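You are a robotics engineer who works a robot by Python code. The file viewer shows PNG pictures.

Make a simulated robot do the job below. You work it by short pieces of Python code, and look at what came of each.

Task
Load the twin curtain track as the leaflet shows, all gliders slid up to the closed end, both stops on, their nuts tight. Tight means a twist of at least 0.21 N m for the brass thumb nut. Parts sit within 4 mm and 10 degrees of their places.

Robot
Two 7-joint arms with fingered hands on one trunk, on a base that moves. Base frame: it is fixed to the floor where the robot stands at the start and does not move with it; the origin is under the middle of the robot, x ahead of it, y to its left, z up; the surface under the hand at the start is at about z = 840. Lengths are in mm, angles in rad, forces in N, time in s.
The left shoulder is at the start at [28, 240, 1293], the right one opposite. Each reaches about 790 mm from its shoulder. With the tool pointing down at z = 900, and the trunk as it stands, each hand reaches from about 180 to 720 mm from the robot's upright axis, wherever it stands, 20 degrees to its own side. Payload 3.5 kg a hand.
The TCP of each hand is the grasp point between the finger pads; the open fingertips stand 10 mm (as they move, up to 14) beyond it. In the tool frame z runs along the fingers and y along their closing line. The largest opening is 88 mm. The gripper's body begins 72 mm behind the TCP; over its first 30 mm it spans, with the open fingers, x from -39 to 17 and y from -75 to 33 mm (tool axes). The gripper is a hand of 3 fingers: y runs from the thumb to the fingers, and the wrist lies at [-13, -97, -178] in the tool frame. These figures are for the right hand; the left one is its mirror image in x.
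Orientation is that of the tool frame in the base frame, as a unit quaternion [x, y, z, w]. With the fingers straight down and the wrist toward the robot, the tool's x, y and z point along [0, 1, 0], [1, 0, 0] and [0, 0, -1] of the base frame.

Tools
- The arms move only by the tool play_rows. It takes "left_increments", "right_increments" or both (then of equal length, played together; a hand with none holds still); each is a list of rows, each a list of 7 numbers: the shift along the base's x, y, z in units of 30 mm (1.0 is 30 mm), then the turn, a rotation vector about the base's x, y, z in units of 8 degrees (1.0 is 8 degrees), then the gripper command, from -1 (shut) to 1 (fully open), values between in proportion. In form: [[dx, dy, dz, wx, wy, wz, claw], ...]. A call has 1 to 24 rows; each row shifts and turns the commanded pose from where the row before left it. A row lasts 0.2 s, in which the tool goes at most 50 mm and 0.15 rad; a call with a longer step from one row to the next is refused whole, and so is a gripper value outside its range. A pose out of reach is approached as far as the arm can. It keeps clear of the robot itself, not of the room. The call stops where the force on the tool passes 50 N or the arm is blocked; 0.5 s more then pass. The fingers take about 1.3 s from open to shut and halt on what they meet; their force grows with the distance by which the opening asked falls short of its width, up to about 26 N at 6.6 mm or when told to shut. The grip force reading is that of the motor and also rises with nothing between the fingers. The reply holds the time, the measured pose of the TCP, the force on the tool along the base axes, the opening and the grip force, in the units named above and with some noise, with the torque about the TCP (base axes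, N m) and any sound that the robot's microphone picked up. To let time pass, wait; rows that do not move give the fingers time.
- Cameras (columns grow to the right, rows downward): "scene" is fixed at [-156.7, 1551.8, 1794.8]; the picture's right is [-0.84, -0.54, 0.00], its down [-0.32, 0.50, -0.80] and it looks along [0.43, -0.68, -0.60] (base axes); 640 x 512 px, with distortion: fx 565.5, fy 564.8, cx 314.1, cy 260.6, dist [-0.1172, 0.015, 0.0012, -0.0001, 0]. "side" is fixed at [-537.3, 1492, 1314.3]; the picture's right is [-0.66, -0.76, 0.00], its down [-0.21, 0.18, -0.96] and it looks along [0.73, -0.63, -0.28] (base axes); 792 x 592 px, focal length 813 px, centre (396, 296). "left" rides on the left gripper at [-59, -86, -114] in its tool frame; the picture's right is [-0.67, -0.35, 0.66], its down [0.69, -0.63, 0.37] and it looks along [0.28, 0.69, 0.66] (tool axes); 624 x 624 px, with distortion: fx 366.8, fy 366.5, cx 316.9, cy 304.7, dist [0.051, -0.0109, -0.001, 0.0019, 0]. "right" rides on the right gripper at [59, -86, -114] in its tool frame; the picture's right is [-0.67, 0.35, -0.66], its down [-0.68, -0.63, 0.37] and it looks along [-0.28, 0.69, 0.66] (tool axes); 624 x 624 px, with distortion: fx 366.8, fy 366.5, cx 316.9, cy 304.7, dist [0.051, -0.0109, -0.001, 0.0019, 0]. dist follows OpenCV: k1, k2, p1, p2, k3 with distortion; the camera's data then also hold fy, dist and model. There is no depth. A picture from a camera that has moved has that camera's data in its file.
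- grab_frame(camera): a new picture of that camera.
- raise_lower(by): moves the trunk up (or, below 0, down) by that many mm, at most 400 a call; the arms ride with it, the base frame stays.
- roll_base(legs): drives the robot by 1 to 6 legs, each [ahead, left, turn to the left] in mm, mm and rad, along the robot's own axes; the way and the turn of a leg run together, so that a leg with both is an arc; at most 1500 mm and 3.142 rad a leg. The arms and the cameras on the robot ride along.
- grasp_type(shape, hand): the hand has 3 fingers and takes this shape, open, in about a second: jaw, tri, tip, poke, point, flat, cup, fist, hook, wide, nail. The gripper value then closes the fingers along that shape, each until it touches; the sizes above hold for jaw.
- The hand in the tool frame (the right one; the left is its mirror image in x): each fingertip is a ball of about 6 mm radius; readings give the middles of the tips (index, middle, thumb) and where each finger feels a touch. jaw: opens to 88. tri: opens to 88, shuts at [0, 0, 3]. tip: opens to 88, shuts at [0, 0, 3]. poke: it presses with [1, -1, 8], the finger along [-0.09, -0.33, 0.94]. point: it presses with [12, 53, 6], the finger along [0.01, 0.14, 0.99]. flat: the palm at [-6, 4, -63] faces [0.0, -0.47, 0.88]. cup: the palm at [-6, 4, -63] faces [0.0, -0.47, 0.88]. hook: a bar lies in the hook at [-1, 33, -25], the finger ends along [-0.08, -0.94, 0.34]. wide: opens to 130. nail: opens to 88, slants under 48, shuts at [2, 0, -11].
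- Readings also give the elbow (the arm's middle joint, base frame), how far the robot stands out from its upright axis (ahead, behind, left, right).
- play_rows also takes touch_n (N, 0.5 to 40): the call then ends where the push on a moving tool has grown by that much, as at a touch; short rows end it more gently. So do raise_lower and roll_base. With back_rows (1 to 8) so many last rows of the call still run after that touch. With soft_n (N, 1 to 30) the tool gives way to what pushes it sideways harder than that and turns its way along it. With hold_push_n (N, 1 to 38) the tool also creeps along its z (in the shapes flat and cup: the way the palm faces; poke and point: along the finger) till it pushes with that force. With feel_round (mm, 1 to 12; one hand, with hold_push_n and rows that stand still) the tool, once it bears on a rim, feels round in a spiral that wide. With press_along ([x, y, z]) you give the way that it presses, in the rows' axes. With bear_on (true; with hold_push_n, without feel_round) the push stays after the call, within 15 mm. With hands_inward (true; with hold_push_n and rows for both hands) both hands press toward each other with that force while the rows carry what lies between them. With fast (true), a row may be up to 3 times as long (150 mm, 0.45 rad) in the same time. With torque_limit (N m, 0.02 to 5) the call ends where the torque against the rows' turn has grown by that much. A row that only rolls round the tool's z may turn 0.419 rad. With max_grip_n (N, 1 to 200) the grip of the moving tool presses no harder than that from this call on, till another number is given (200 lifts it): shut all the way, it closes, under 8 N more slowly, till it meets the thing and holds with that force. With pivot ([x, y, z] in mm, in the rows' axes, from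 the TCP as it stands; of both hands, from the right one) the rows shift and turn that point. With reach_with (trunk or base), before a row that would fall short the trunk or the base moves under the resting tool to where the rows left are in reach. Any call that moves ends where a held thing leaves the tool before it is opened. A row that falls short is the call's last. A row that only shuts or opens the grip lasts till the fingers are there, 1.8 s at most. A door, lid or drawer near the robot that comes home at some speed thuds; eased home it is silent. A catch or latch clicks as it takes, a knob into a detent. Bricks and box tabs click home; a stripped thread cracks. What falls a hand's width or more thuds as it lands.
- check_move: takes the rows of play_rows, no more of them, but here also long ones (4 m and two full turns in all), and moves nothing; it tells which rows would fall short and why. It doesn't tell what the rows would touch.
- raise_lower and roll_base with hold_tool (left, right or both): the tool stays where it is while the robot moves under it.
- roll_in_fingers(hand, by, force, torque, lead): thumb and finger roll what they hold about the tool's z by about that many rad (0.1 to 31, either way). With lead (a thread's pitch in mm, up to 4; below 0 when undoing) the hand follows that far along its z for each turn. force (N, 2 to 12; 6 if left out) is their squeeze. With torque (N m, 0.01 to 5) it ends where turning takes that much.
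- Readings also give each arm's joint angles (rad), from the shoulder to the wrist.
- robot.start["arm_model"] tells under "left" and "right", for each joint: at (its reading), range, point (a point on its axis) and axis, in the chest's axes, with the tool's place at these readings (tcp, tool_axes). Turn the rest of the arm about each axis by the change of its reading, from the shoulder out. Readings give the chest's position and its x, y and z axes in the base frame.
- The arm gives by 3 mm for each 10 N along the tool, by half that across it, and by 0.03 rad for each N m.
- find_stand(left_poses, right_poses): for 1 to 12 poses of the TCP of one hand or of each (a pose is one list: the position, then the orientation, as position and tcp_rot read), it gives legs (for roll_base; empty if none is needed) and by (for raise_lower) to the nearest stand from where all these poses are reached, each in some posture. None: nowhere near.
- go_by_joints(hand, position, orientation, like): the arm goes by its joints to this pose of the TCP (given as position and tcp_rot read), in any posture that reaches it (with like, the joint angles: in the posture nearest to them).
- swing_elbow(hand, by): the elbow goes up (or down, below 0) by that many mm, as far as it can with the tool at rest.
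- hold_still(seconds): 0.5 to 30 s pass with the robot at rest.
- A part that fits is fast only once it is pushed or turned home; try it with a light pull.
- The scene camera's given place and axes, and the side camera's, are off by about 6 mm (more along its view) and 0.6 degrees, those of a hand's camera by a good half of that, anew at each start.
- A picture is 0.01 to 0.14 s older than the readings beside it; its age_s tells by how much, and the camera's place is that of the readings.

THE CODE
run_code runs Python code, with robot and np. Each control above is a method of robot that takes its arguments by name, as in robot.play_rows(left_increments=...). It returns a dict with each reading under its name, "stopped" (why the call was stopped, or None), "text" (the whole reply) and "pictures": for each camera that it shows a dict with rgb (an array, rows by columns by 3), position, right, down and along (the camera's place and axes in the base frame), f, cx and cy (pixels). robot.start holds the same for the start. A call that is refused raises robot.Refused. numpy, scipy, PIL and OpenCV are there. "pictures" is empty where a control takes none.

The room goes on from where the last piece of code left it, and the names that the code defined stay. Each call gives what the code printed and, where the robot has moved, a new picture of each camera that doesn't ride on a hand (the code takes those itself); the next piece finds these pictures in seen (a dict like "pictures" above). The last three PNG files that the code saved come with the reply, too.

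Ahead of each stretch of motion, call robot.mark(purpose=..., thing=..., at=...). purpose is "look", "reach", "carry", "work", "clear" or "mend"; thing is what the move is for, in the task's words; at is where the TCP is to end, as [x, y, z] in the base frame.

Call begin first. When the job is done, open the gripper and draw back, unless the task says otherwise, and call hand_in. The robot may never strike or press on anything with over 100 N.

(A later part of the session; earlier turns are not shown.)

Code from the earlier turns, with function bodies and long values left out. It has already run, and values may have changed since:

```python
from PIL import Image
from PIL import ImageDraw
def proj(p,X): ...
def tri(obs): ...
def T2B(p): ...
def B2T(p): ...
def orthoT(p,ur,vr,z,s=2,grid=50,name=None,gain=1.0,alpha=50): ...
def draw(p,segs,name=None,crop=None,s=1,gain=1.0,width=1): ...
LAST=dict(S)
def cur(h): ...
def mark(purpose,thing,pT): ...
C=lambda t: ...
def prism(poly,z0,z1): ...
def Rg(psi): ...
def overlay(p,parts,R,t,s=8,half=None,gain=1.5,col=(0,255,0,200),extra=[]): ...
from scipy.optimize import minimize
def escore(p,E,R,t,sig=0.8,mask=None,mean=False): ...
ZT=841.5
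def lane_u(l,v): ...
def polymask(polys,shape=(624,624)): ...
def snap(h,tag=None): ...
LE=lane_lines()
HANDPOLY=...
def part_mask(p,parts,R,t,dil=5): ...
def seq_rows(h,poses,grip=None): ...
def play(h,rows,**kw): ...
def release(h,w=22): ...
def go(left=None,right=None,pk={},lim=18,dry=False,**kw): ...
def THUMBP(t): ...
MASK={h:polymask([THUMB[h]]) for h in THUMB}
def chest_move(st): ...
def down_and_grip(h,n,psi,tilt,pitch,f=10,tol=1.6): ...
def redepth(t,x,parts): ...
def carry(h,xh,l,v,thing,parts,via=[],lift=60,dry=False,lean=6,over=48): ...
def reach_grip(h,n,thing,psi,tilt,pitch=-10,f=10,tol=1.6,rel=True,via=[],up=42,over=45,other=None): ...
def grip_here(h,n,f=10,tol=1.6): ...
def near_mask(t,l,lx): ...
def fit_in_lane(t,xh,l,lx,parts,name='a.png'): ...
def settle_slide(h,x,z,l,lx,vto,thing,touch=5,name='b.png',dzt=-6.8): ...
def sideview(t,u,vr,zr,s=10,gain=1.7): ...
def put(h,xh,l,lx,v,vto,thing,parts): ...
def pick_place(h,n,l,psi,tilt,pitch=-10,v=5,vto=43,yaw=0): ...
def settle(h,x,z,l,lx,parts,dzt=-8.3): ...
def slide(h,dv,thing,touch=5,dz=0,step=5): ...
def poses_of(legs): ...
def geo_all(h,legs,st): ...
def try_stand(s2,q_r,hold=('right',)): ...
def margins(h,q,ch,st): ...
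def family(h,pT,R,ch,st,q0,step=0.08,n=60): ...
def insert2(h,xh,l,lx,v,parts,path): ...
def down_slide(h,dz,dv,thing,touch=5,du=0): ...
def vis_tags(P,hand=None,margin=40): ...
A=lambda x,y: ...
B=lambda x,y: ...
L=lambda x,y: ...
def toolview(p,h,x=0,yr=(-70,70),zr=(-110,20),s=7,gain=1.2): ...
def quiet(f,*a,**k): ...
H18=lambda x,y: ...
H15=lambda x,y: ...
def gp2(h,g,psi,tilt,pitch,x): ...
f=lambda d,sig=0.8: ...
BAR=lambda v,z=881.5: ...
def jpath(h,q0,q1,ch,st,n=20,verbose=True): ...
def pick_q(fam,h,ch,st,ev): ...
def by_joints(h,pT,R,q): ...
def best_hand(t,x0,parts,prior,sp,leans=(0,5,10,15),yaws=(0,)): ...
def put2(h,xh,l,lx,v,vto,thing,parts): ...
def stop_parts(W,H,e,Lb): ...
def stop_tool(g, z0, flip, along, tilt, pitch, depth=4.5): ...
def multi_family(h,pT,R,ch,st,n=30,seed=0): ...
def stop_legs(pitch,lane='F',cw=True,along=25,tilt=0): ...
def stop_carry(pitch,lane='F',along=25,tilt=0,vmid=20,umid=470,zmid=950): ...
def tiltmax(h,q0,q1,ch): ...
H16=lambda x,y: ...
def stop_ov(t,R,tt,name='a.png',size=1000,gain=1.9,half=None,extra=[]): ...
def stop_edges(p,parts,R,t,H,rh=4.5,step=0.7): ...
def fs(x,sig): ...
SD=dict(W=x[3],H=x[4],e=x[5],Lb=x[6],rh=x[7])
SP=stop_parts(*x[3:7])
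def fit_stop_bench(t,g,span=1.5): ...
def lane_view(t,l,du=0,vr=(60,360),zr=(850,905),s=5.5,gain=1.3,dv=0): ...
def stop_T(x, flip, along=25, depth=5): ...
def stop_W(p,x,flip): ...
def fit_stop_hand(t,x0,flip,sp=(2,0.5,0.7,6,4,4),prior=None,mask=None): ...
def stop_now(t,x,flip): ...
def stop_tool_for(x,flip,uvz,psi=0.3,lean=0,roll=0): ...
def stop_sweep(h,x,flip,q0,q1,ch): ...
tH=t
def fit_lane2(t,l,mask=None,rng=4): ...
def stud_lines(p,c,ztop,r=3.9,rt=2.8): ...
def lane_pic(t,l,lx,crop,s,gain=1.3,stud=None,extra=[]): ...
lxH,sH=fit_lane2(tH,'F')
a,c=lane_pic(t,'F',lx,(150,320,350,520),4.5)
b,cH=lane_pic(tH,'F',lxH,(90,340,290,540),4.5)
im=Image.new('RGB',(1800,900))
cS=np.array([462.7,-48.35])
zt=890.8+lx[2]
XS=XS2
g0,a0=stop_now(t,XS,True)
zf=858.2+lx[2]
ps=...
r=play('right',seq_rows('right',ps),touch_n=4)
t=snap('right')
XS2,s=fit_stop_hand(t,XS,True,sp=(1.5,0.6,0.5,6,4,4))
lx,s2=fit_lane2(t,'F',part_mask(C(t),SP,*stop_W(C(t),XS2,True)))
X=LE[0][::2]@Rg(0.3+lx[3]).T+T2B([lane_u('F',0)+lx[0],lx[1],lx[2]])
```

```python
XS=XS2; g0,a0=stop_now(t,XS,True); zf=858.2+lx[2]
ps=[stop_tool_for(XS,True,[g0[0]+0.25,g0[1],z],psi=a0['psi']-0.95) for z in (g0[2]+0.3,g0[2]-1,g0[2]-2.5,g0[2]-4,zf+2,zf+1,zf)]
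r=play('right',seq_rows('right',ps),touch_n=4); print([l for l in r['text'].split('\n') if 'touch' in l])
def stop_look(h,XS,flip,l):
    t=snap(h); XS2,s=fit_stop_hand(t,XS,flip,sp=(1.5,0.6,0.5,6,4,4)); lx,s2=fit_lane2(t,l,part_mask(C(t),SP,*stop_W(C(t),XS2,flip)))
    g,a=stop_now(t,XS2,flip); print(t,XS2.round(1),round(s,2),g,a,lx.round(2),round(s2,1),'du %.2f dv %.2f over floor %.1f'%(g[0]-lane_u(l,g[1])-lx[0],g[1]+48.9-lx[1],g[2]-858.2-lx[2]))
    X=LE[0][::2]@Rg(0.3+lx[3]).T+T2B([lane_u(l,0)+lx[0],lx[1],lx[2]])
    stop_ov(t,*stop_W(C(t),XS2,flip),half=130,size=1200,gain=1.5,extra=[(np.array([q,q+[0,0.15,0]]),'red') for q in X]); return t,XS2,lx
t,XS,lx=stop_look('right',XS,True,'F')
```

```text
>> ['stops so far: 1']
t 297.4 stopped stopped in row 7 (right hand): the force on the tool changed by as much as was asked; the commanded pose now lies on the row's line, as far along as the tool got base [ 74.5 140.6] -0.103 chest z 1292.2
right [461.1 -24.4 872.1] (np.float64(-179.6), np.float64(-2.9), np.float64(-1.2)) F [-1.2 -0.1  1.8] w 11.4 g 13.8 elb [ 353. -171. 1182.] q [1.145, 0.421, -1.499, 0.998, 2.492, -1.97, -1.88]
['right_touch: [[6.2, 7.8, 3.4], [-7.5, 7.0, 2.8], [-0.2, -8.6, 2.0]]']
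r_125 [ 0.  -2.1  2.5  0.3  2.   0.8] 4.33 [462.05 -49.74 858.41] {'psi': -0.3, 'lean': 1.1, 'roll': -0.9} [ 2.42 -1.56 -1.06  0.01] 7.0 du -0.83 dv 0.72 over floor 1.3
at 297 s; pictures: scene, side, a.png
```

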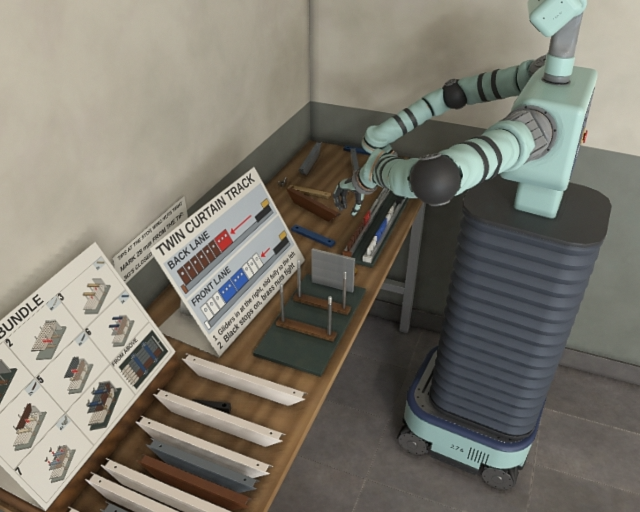

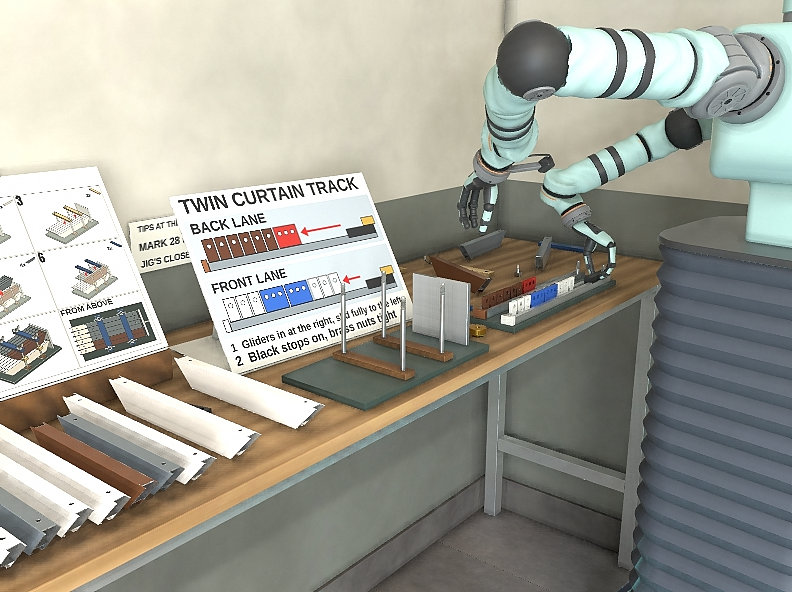

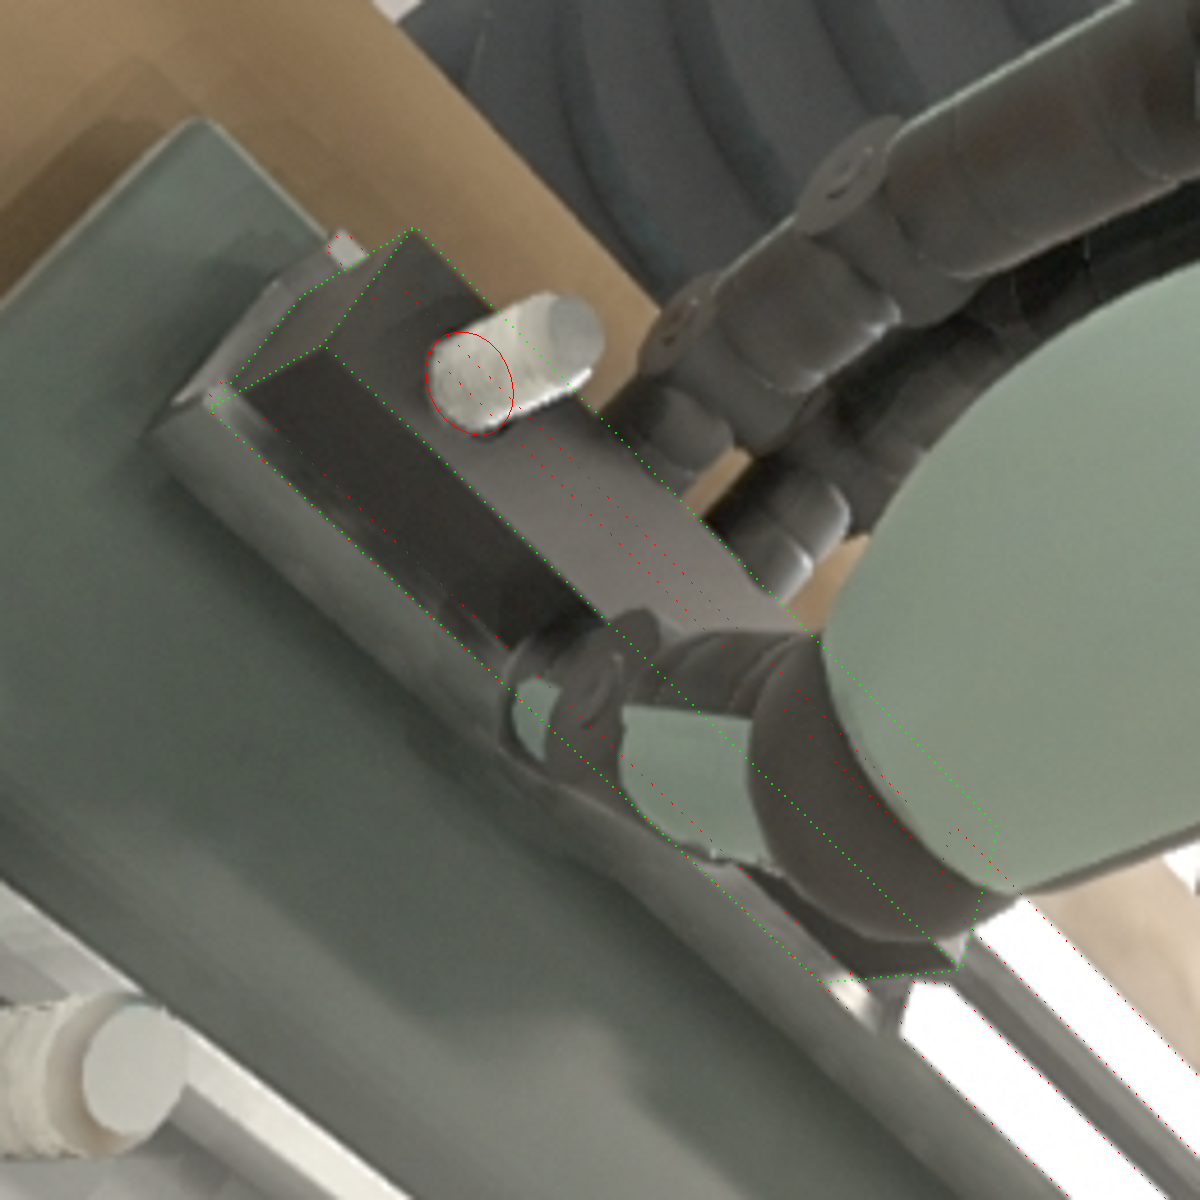

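```python
print(cur('right'), cur('left'))
print(LAST['text'])
```

```text
(array([457.89608526,  54.0938493 , 874.15317092]), array([[ 0.17791138, -0.98353288, -0.03179006],
       [-0.98276338, -0.17923587,  0.04528401],
       [-0.05023624,  0.02318557, -0.9984682 ]])) (array([ 436.8,  460.2, 1033.4]), array([[ 2.66530894e-01,  9.59683184e-01,  8.92718778e-02],
       [ 9.63826343e-01, -2.65361132e-01, -2.49449362e-02],
       [-2.49949260e-04,  9.26911837e-02, -9.95694874e-01]]))
time_s: 297.4
left_position: [436.8, 460.2, 1033.4]
left_tcp_rot: [0.795, 0.605, 0.028, 0.037]
left_ft_force: [0.3, -0.1, -0.7]
left_wrist_torque: [-0.03, 0.02, -0.01]
left_width: 22.7
left_grasp_force: 0.0
left_shape: jaw
left_fingertips: [[-5.4, 17.1, 3.2], [10.3, 16.8, 4.0], [-0.2, -18.0, 1.5]]
left_joint angles: [0.836, 1.58, -1.189, 2.265, 0.897, -0.761, 1.216]
left_elbow: [139.2, 683.1, 1312.2]
right_position: [458.5, 54.9, 872.1]
right_tcp_rot: [0.767, -0.641, -0.026, -0.008]
right_ft_force: [-1.2, -0.3, 1.8]
right_wrist_torque: [-0.06, 0.01, 0.01]
right_width: 11.4
right_grasp_force: 13.8
right_shape: jaw
right_fingertips: [[5.7, 10.7, 3.7], [-9.6, 9.0, 3.0], [-0.7, -12.2, 1.7]]
right_touch: [[6.2, 7.8, 3.4], [-7.5, 7.0, 2.8], [-0.2, -8.6, 2.0]]
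right_joint angles: [1.145, 0.421, -1.499, 0.998, 2.492, -1.97, -1.88]
right_elbow: [377.3, -108.4, 1181.8]
right joints allow a turn about the tool's z of: [1.92, -1.92]
trunk travel left (down, up): [-367.0, 88.0]
robot x, y, heading: [49.3, 151.3, 0.069]
stands out: [552.0, 246.0, 599.0, 352.0]
chest position: [29.0, 149.3, 1292.2]
chest axes: [[0.9973, 0.0694, -0.0239], [-0.0694, 0.9976, -0.0009], [0.0238, 0.0026, 0.9997]]
stops so far: 1
stopped in row 7 (right hand): the force on the tool changed by as much as was asked; the commanded pose now lies on the row's line, as far along as the tool got
at 297 s; pictures: none, as the robot has not moved
```

```python
p,R=cur('right'); pT=B2T(p)
mark('clear','black stop (front lane)',pT+[0,0,75])
release('right',26)
go(right=[(pT+[0,0,75],R,None)])
t=snap('right'); print(t)
draw(C(t),[],'a.png',None,2,1.4)
```

```text
released 26.1 298.7
 guard right err 0.3 {'bench': 74} elb [ 362. -199. 1231.] q [ 1.27  0.55 -1.5   1.22  2.64 -2.03 -1.72]
>> ["right joints allow a turn about the tool's z of: [1.92, -2.094]", 'stops so far: 1']
t 299.9 stopped None base [ 74.5 140.6] -0.103 chest z 1292.2
right [461.5 -24.6 949.8] (np.float64(-179.6), np.float64(-2.6), np.float64(-1.3)) F [0.  0.2 0.1] w 26.5 g 0.0 elb [ 365. -202. 1230.] q [1.267, 0.559, -1.491, 1.236, 2.641, -2.042, -1.709]
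r_126
at 300 s; pictures: scene, side, a.png
```

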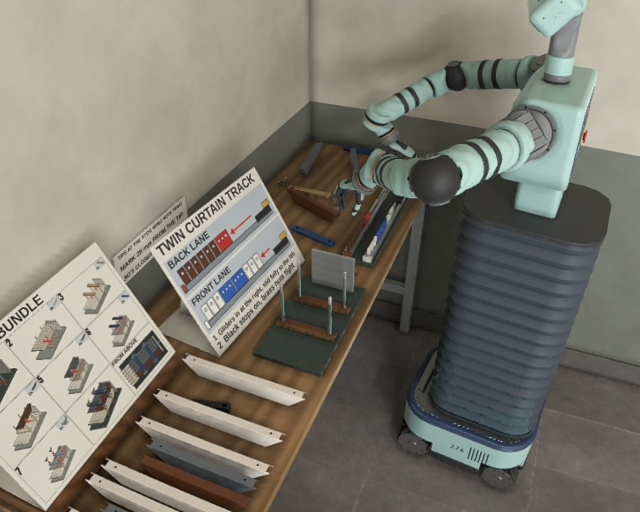

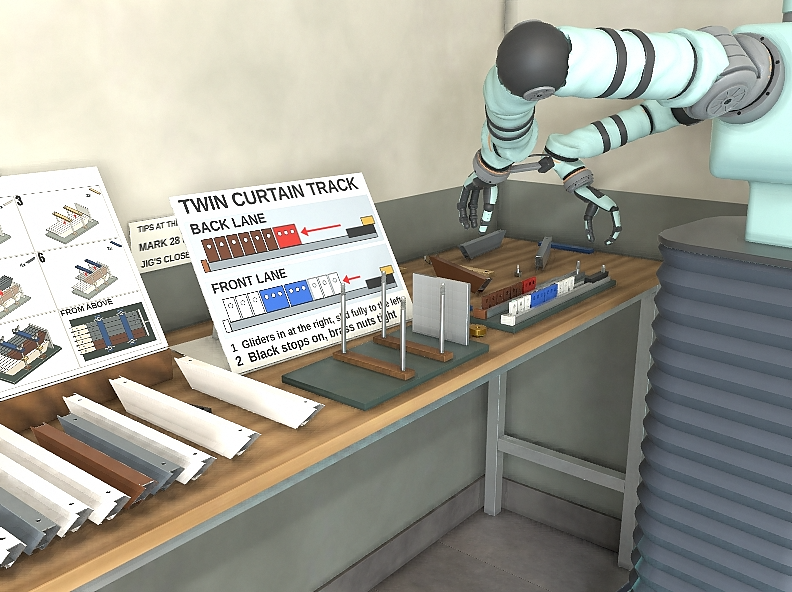

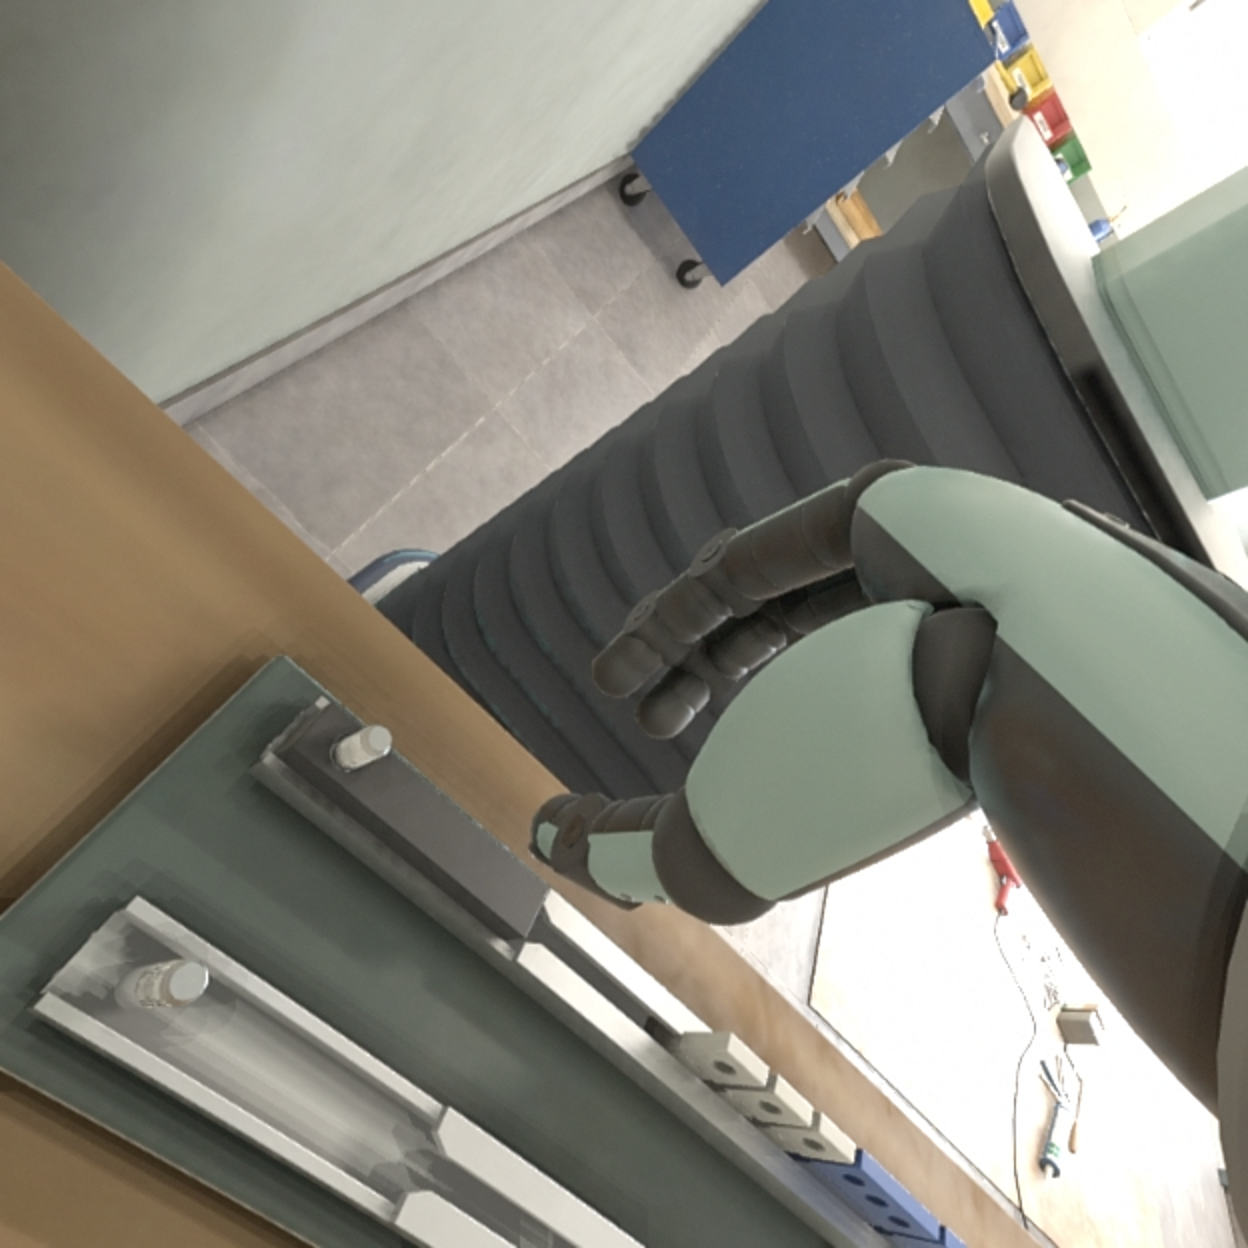

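```python
t='r_126'; p=C(t)
g0=np.array([lane_u('F',-48.9),-48.9,858.2])
lx,s=fit_lane2(t,'F',part_mask(p,SP,Rg(0.3),T2B(g0))); print(lx.round(2),s)
lb,s=fit_lane2(t,'B',None); print(lb.round(2),s)
m=MASK['right']&polymask([THUMBP(t)])
x=np.array([g0[0]+lx[0],g0[1]+lx[1],g0[2]+lx[2],0.3])
for sig in (1.5,0.8):
    E=stop_edges(p,SP,Rg(x[3]),T2B(x[:3]),SD['H'],SD['rh'],0.5)
    f=lambda x:-escore(p,E,Rg(x[3]),T2B(x[:3]),sig,m,True)
    x=minimize(f,x,method='Nelder-Mead',options=dict(initial_simplex=np.vstack([x,x+np.diag([.5,.5,.5,.7])]))).x
print(x.round(2),-f(x),(x[:3]-g0-lx[:3]).round(2))
im,c=lane_pic(t,'F',lx,(100,310,320,530),5,gain=1.5)
im.save('a.png')
stop_ov(t,Rg(0.3+lx[3]),T2B(g0+lx[:3]),'b.png',half=110,gain=1.5)
draw(p,[],'c.png',(100,310,320,530),5,1.7)
```

```text
[ 0.7  -0.18 -0.87 -0.61] 7.044773386513765
[ 0.78 -1.17 -0.71 -0.07] 7.0913158619016645
[ 4.6007e+02 -4.9440e+01  8.5581e+02 -5.4000e-01] 3.538177158643844 [-1.09 -0.36 -1.52]
at 300 s; pictures: a.png, b.png, c.png
```

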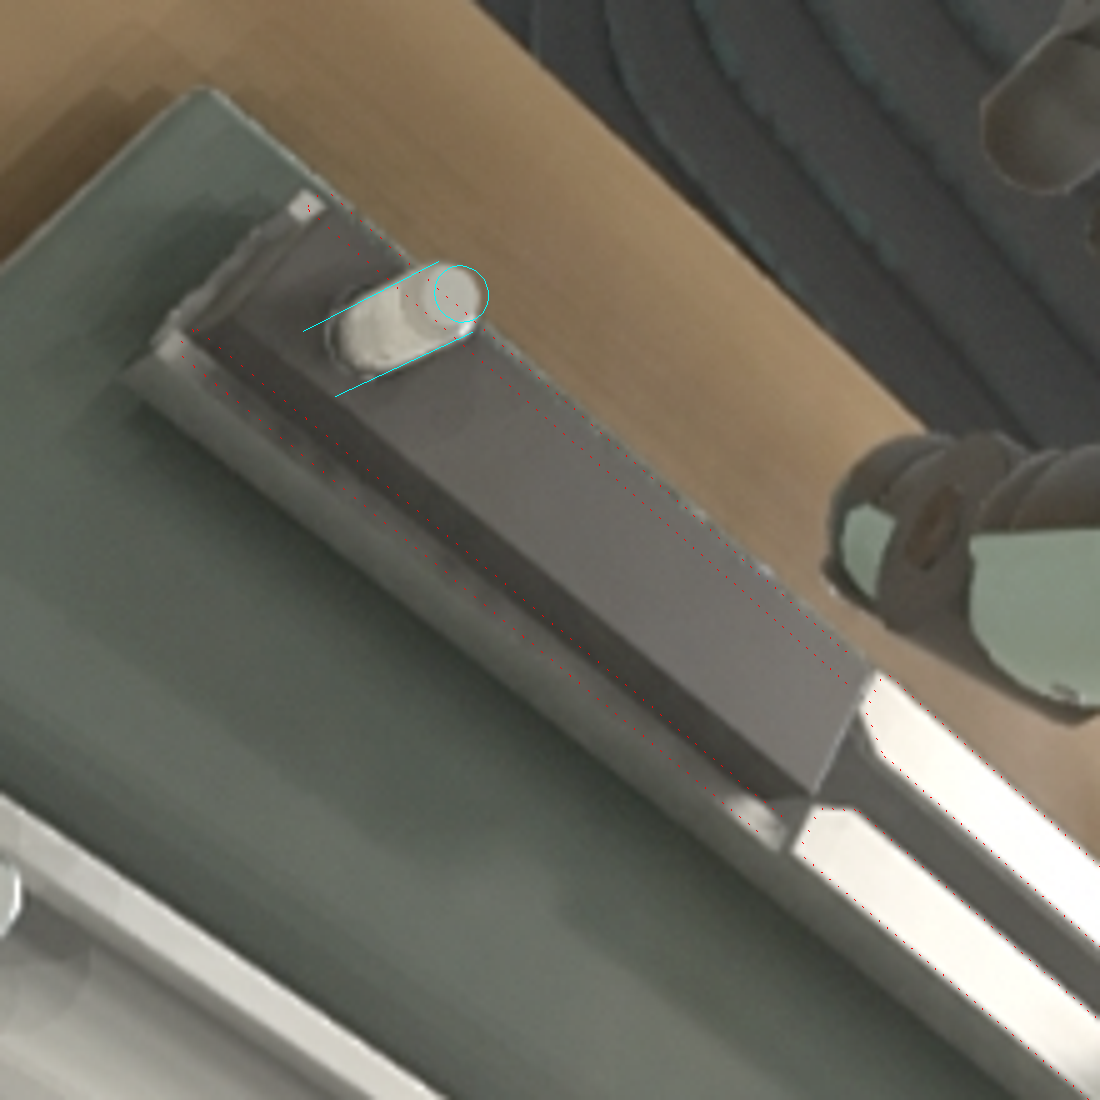

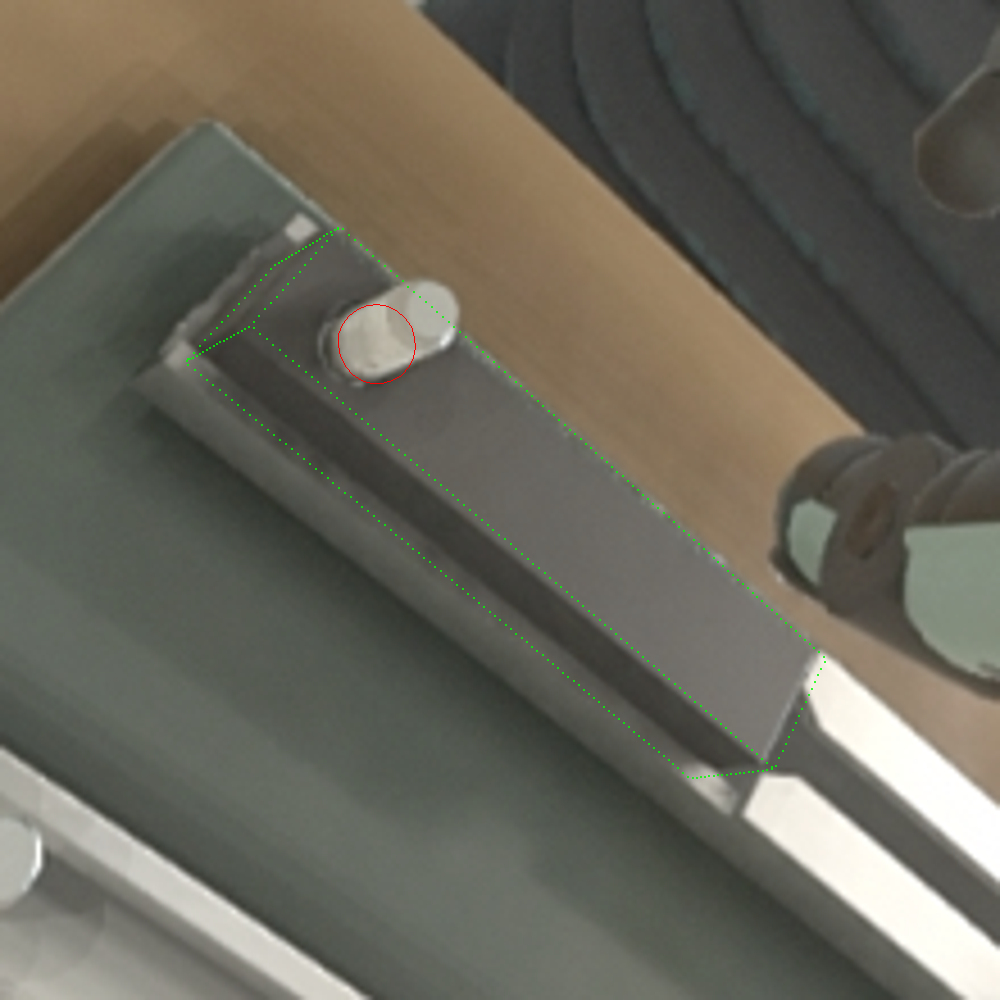

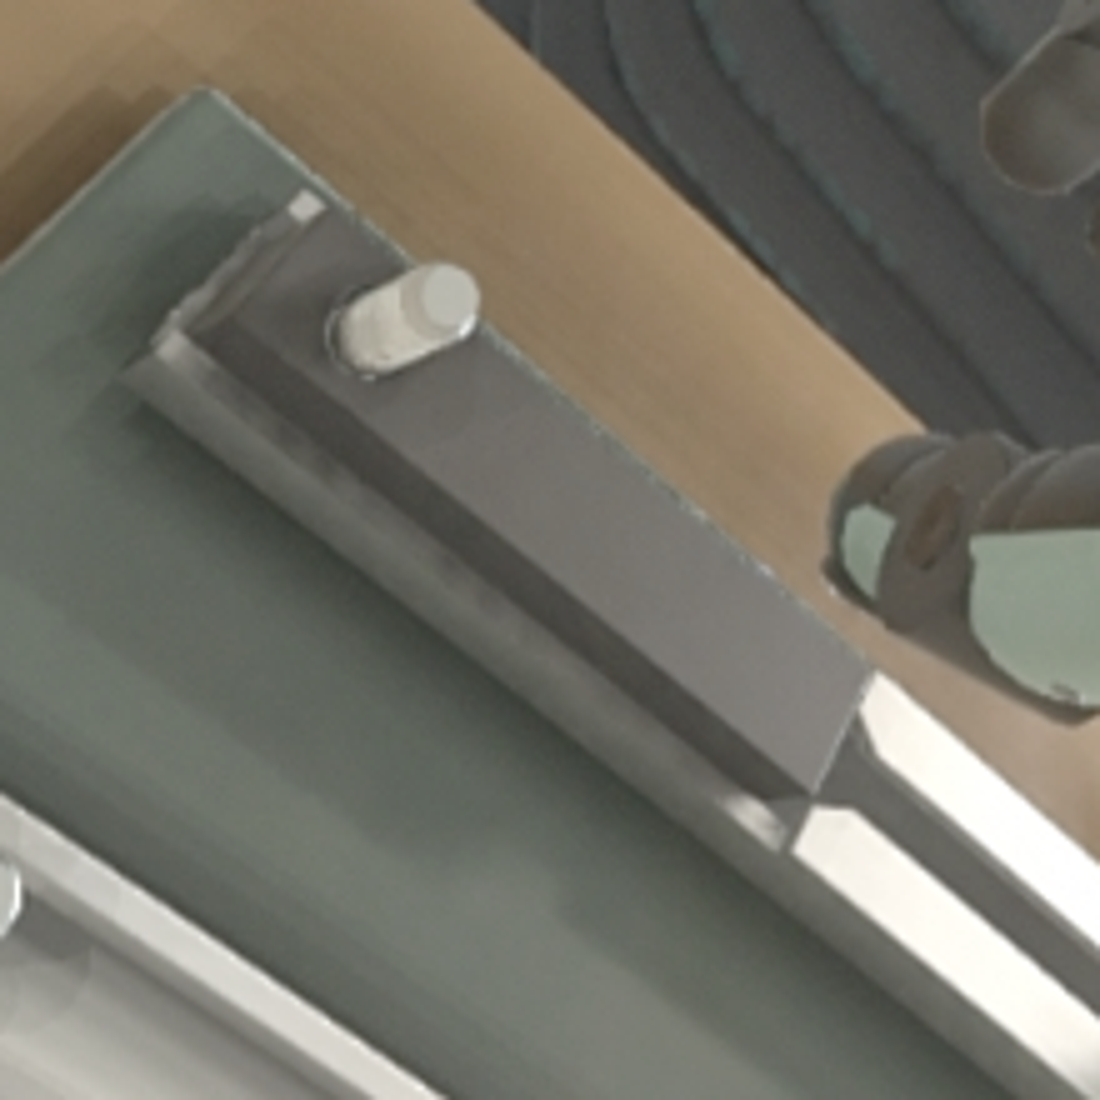

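```python
v1=vis_tags([495,385,848]); v2=vis_tags([875,335,848])
print(sorted([x for x in v1 if x[3]],key=lambda x:x[1])[:14]); print(sorted([x for x in v2 if x[3]],key=lambda x:x[1])[:20])
def sheet(items,P,name,half_mm=30,size=300,cols=4,gain=1.3):
    ims=[]
    for k in items:
        p=C(k); uv=proj(p,T2B(P)); d=np.linalg.norm(p['position']-T2B(P)); hp=max(12,int(half_mm*367/d*1.2))
        c=(int(uv[0]-hp),int(uv[1]-hp),int(uv[0]+hp),int(uv[1]+hp))
        im=draw(p,[],None,c,size/(2*hp),gain).resize((size,size)); ImageDraw.Draw(im).text((2,2),f'{k} {int(d)} {c}',fill='yellow'); ims.append(im)
    S=Image.new('RGB',(cols*size,size*int(np.ceil(len(ims)/cols))))
    for i,im in enumerate(ims): S.paste(im,((i%cols)*size,(i//cols)*size))
    S.save(name)
sheet([x[0] for x in sorted([x for x in v1 if x[3]],key=lambda x:x[1])[:16]],[495,385,848],'a.png')
sheet([x[0] for x in sorted([x for x in v2 if x[3]],key=lambda x:x[1])[:16]],[875,335,848],'b.png',half_mm=60)
```

```text
[('l_11', 295, array([125., 476.]), True), ('l_12', 296, array([124., 477.]), True), ('l_119', 307, array([529., 473.]), True), ('l_8', 311, array([205., 531.]), True), ('l_10', 312, array([205., 532.]), True), ('l_86', 315, array([495., 481.]), True), ('l_88', 315, array([495., 481.]), True), ('l_96', 315, array([495., 481.]), True), ('l_77', 339, array([446., 451.]), True), ('l_117', 402, array([173., 576.]), True), ('l_116', 408, array([170., 584.]), True)]
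[('l2', 484, array([319., 230.]), True), ('l_7', 484, array([319., 230.]), True), ('r_87', 491, array([306.,  70.]), True), ('r_85', 493, array([303.,  68.]), True), ('r_60', 515, array([187., 184.]), True), ('l_112', 543, array([344., 248.]), True), ('r_37', 557, array([243.,  59.]), True), ('r_107', 559, array([150.,  81.]), True), ('l_119', 559, array([289., 288.]), True), ('l_86', 562, array([318., 244.]), True), ('l_88', 562, array([318., 244.]), True), ('l_96', 562, array([318., 244.]), True), ('l_16', 575, array([ 91., 332.]), True), ('l_77', 587, array([274., 252.]), True), ('l_14', 594, array([ 52., 341.]), True), ('r_58', 597, array([219.,  62.]), True), ('l_15', 598, array([ 71., 349.]), True), ('l_13', 601, array([ 62., 351.]), True), ('l_117', 603, array([169., 272.]), True), ('l_116', 605, array([167., 277.]), True)]
at 300 s; pictures: a.png, b.png
```

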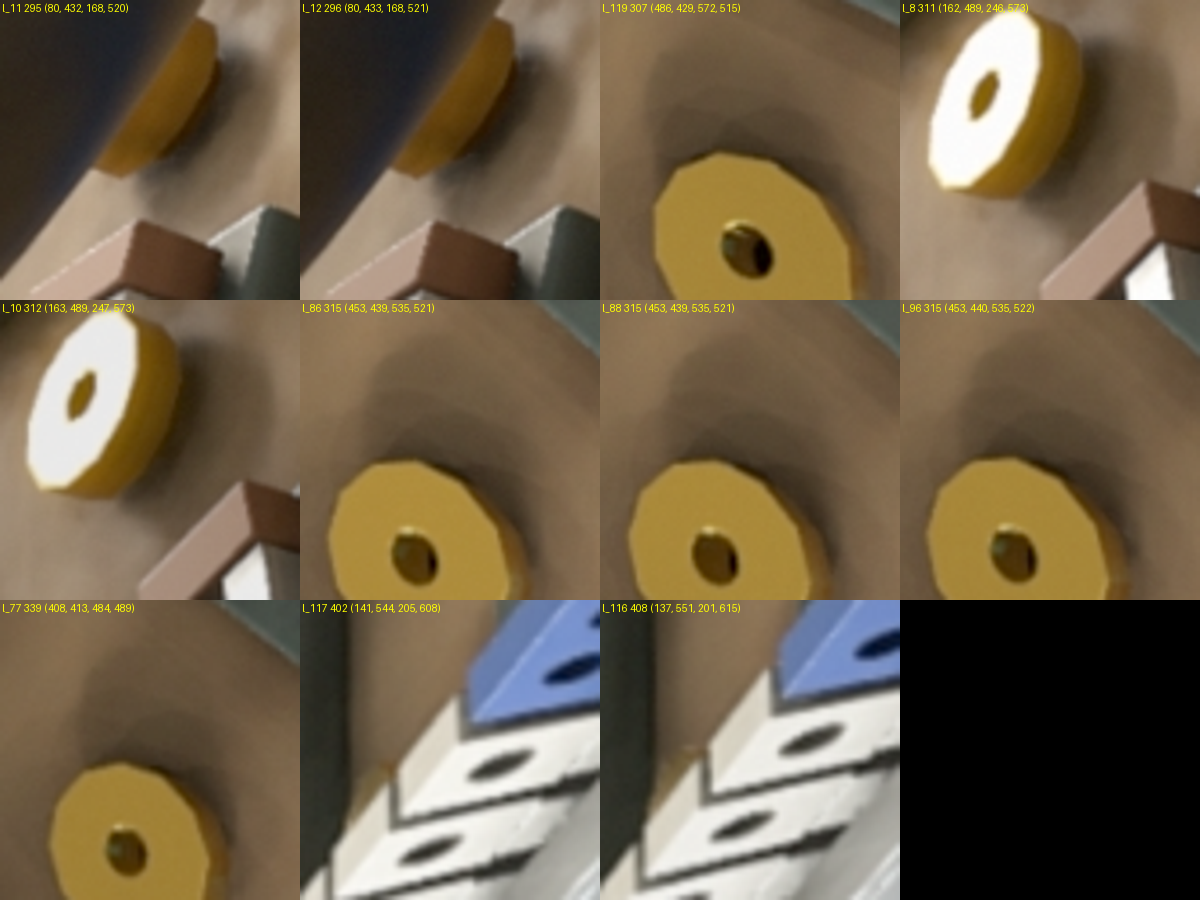

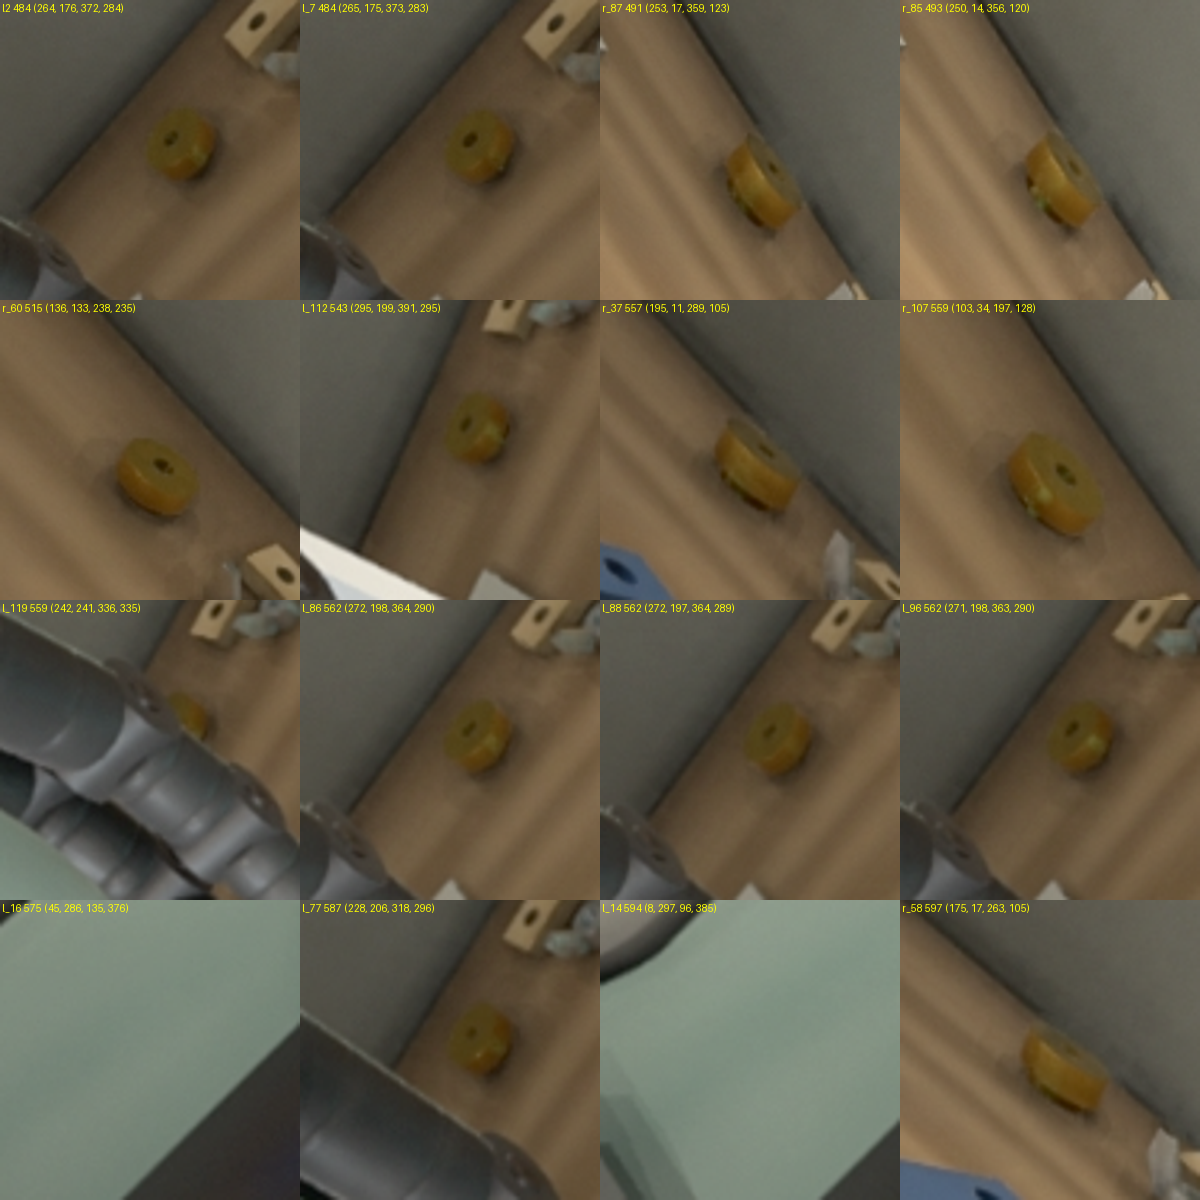

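```python
def zp(crop,xy,size=300):
    s=size/(crop[2]-crop[0]); return np.array(crop[:2])+(np.array(xy)+.5)/s-.5
o1=[('l_119',(486,429,572,515),(146,249)),('l_8',(162,489,246,573),(84,96)),('l_10',(163,489,247,573),(82,95)),('l_86',(453,439,535,521),(114,256)),('l_77',(408,413,484,489),(125,248))]
X,e=tri([(C(k),zp(c,xy)) for k,c,xy in o1]); N1=B2T(X); print(N1.round(1),e)
o2=[('l_7',(265,175,373,283),(170,140)),('r_87',(253,17,359,123),(174,168)),('r_85',(250,14,356,120),(174,165)),('r_60',(136,133,238,235),(163,165)),('l_112',(295,199,391,295),(165,124)),('r_37',(195,11,289,105),(167,150)),('r_107',(103,34,197,128),(166,174)),('l_86',(272,198,364,290),(169,129))]
X,e=tri([(C(k),zp(c,xy)) for k,c,xy in o2]); N2=B2T(X); print(N2.round(1),e)
p=seen['side']; uv=proj(p,T2B(N1)); c=(int(uv[0]-25),int(uv[1]-20),int(uv[0]+25),int(uv[1]+25)); draw(p,[(T2B(N1),'red')],'a.png',c,16,1.2)
sheet(['l_119','l_8','l_10','l_86','l_77','l_11'],N1-[0,0,8],'b.png',half_mm=30,size=450,cols=3)
sheet(['r_87','r_85','r_37','r_107','r_60','r_58'],N2-[0,0,8],'c.png',half_mm=30,size=450,cols=3,gain=1.7)
```

```text
[486.4 401.2 856.2] [1.5, 0.3, 0.7, 0.8, 0.6]
[861.  322.4 856.5] [1.0, 0.8, 0.5, 1.0, 0.7, 0.3, 0.4, 0.4]
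at 300 s; pictures: a.png, b.png, c.png
```

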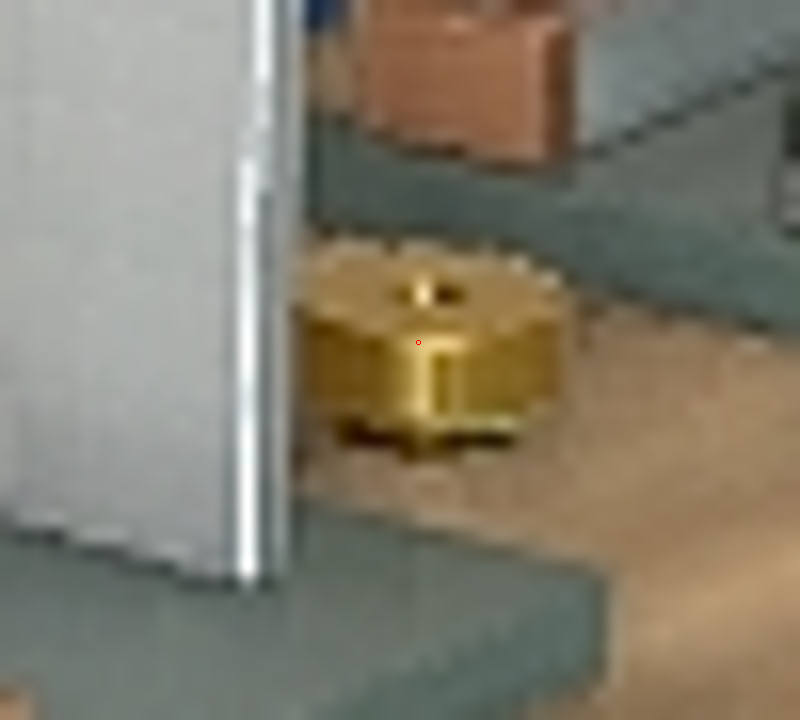

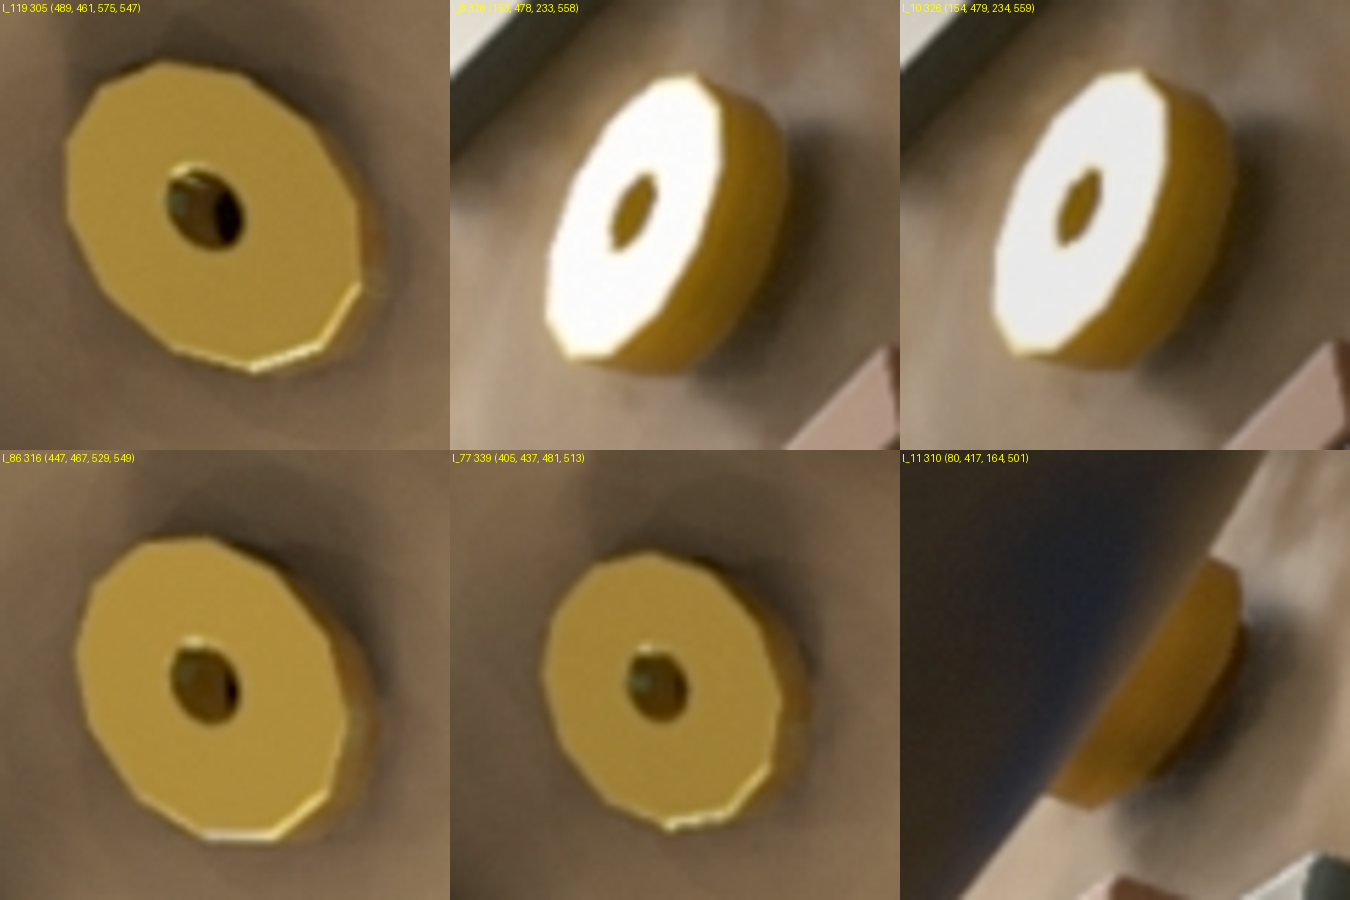

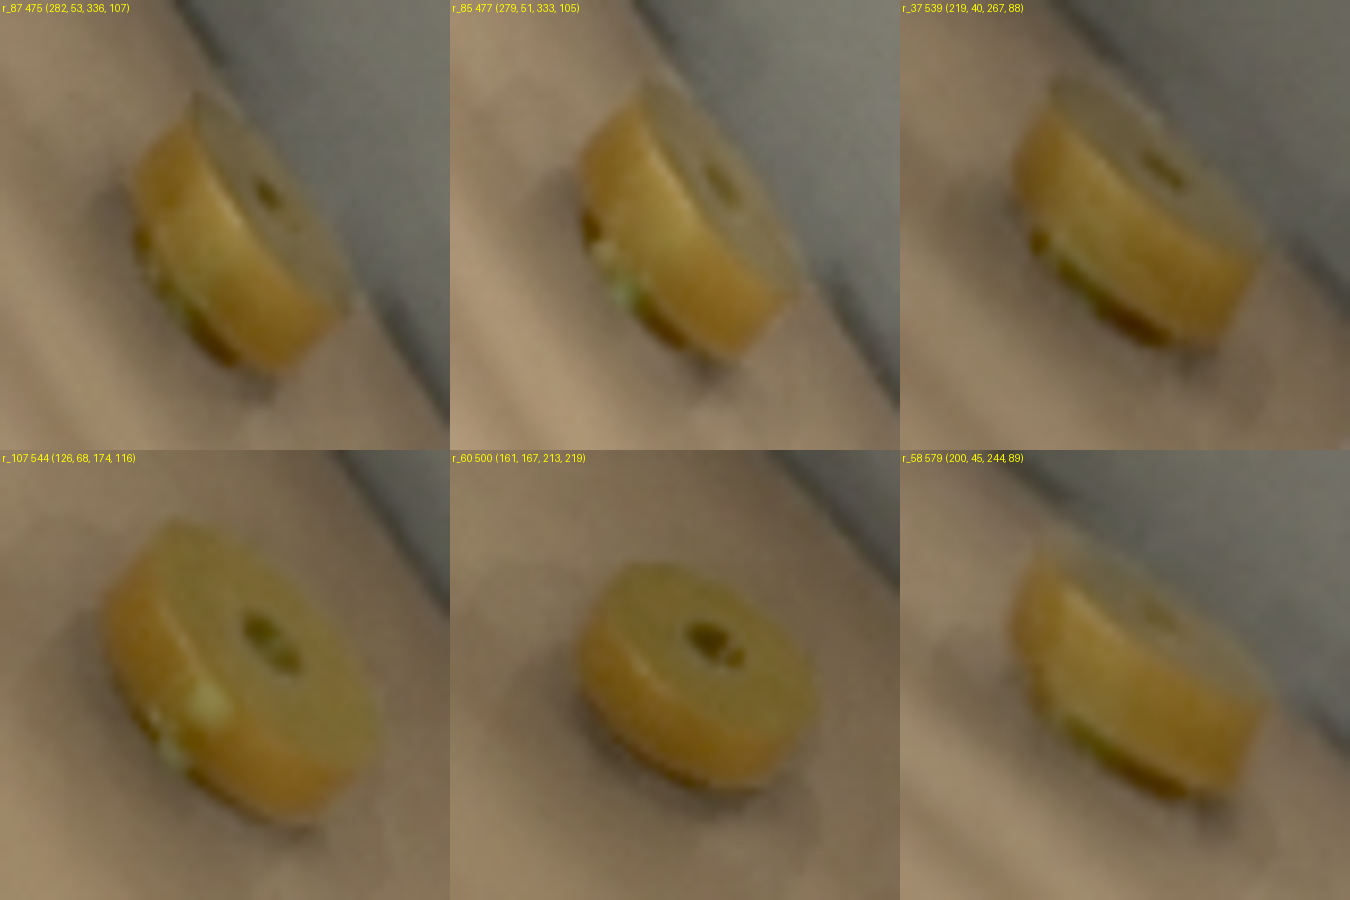

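```python
def nut_parts(r,T,rc=12.5,hc=4):
    a=np.arange(12)*np.pi/6
    b=np.arange(24)*np.pi/12
    return [prism(np.c_[r*np.cos(a),r*np.sin(a)],-T,0),prism(np.c_[rc*np.cos(b),rc*np.sin(b)],-T-hc,-T)]
def fit_nut_dims(t,P,r=17,T=11):
    p=C(t); m=MASK[p['hand']]
    def f(x,sig):
        R=Rg(x[2]); tt=T2B([x[0],x[1],P[2]]); E=stop_edges(p,nut_parts(x[3],x[4])[:1],R,tt,0,x[5],0.7); return -escore(p,E,R,tt,sig,m,True)
    x=min([np.array([P[0]+a,P[1]+b,c,rr,T,4.2]) for a in (-1,0,1) for b in (-1,0,1) for c in (0,10,20) for rr in (r-1,r,r+1)],key=lambda x:f(x,1.5))
    for sig in (1.2,0.7):
        x=minimize(f,x,args=(sig,),method='Nelder-Mead',options=dict(initial_simplex=np.vstack([x,x+np.diag([.5,.5,4,.5,1,.3])]),xatol=0.03,fatol=1e-3,maxfev=500)).x
    return x,-f(x,0.7)
ims=[]
for t,P in [('l_119',N1),('l_8',N1),('l_86',N1),('l_77',N1),('r_87',N2),('r_107',N2)]:
    x,s=fit_nut_dims(t,[P[0],P[1],856.5]); print(t,x.round(2),round(s,2))
    ims.append(overlay(C(t),nut_parts(x[3],x[4]),Rg(x[2]),T2B([x[0],x[1],856.5]),450).resize((450,450)))
S=Image.new('RGB',(1350,900))
for i,im in enumerate(ims): S.paste(im,((i%3)*450,(i//3)*450))
S.save('a.png')
ims=[orthoT(C(t),(640,940),(150,480),ZT,2,50,None,1.4) for t in ('l_7','r_60','l_112','r_107')]
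S=Image.new('RGB',(1320,1200))
for i,im in enumerate(ims): S.paste(im,((i%2)*660,(i//2)*600))
S.save('b.png')
```

```text
l_119 [4.8662e+02 4.0015e+02 4.0290e+01 1.6230e+01 3.6000e-01 4.0700e+00] 6.67
l_8 [486.84 401.64   8.61  16.06   9.78   3.38] 7.3
l_86 [4.8545e+02 4.0212e+02 9.4600e+00 1.6230e+01 2.5000e-01 4.0100e+00] 6.78
l_77 [485.03 401.54   9.72  16.2    7.25   3.97] 6.18
r_87 [856.66 319.54  14.45  14.88  13.28  14.48] 4.65
r_107 [859.74 322.1   27.13  14.97  13.08   3.42] 4.86
at 300 s; pictures: a.png, b.png
```

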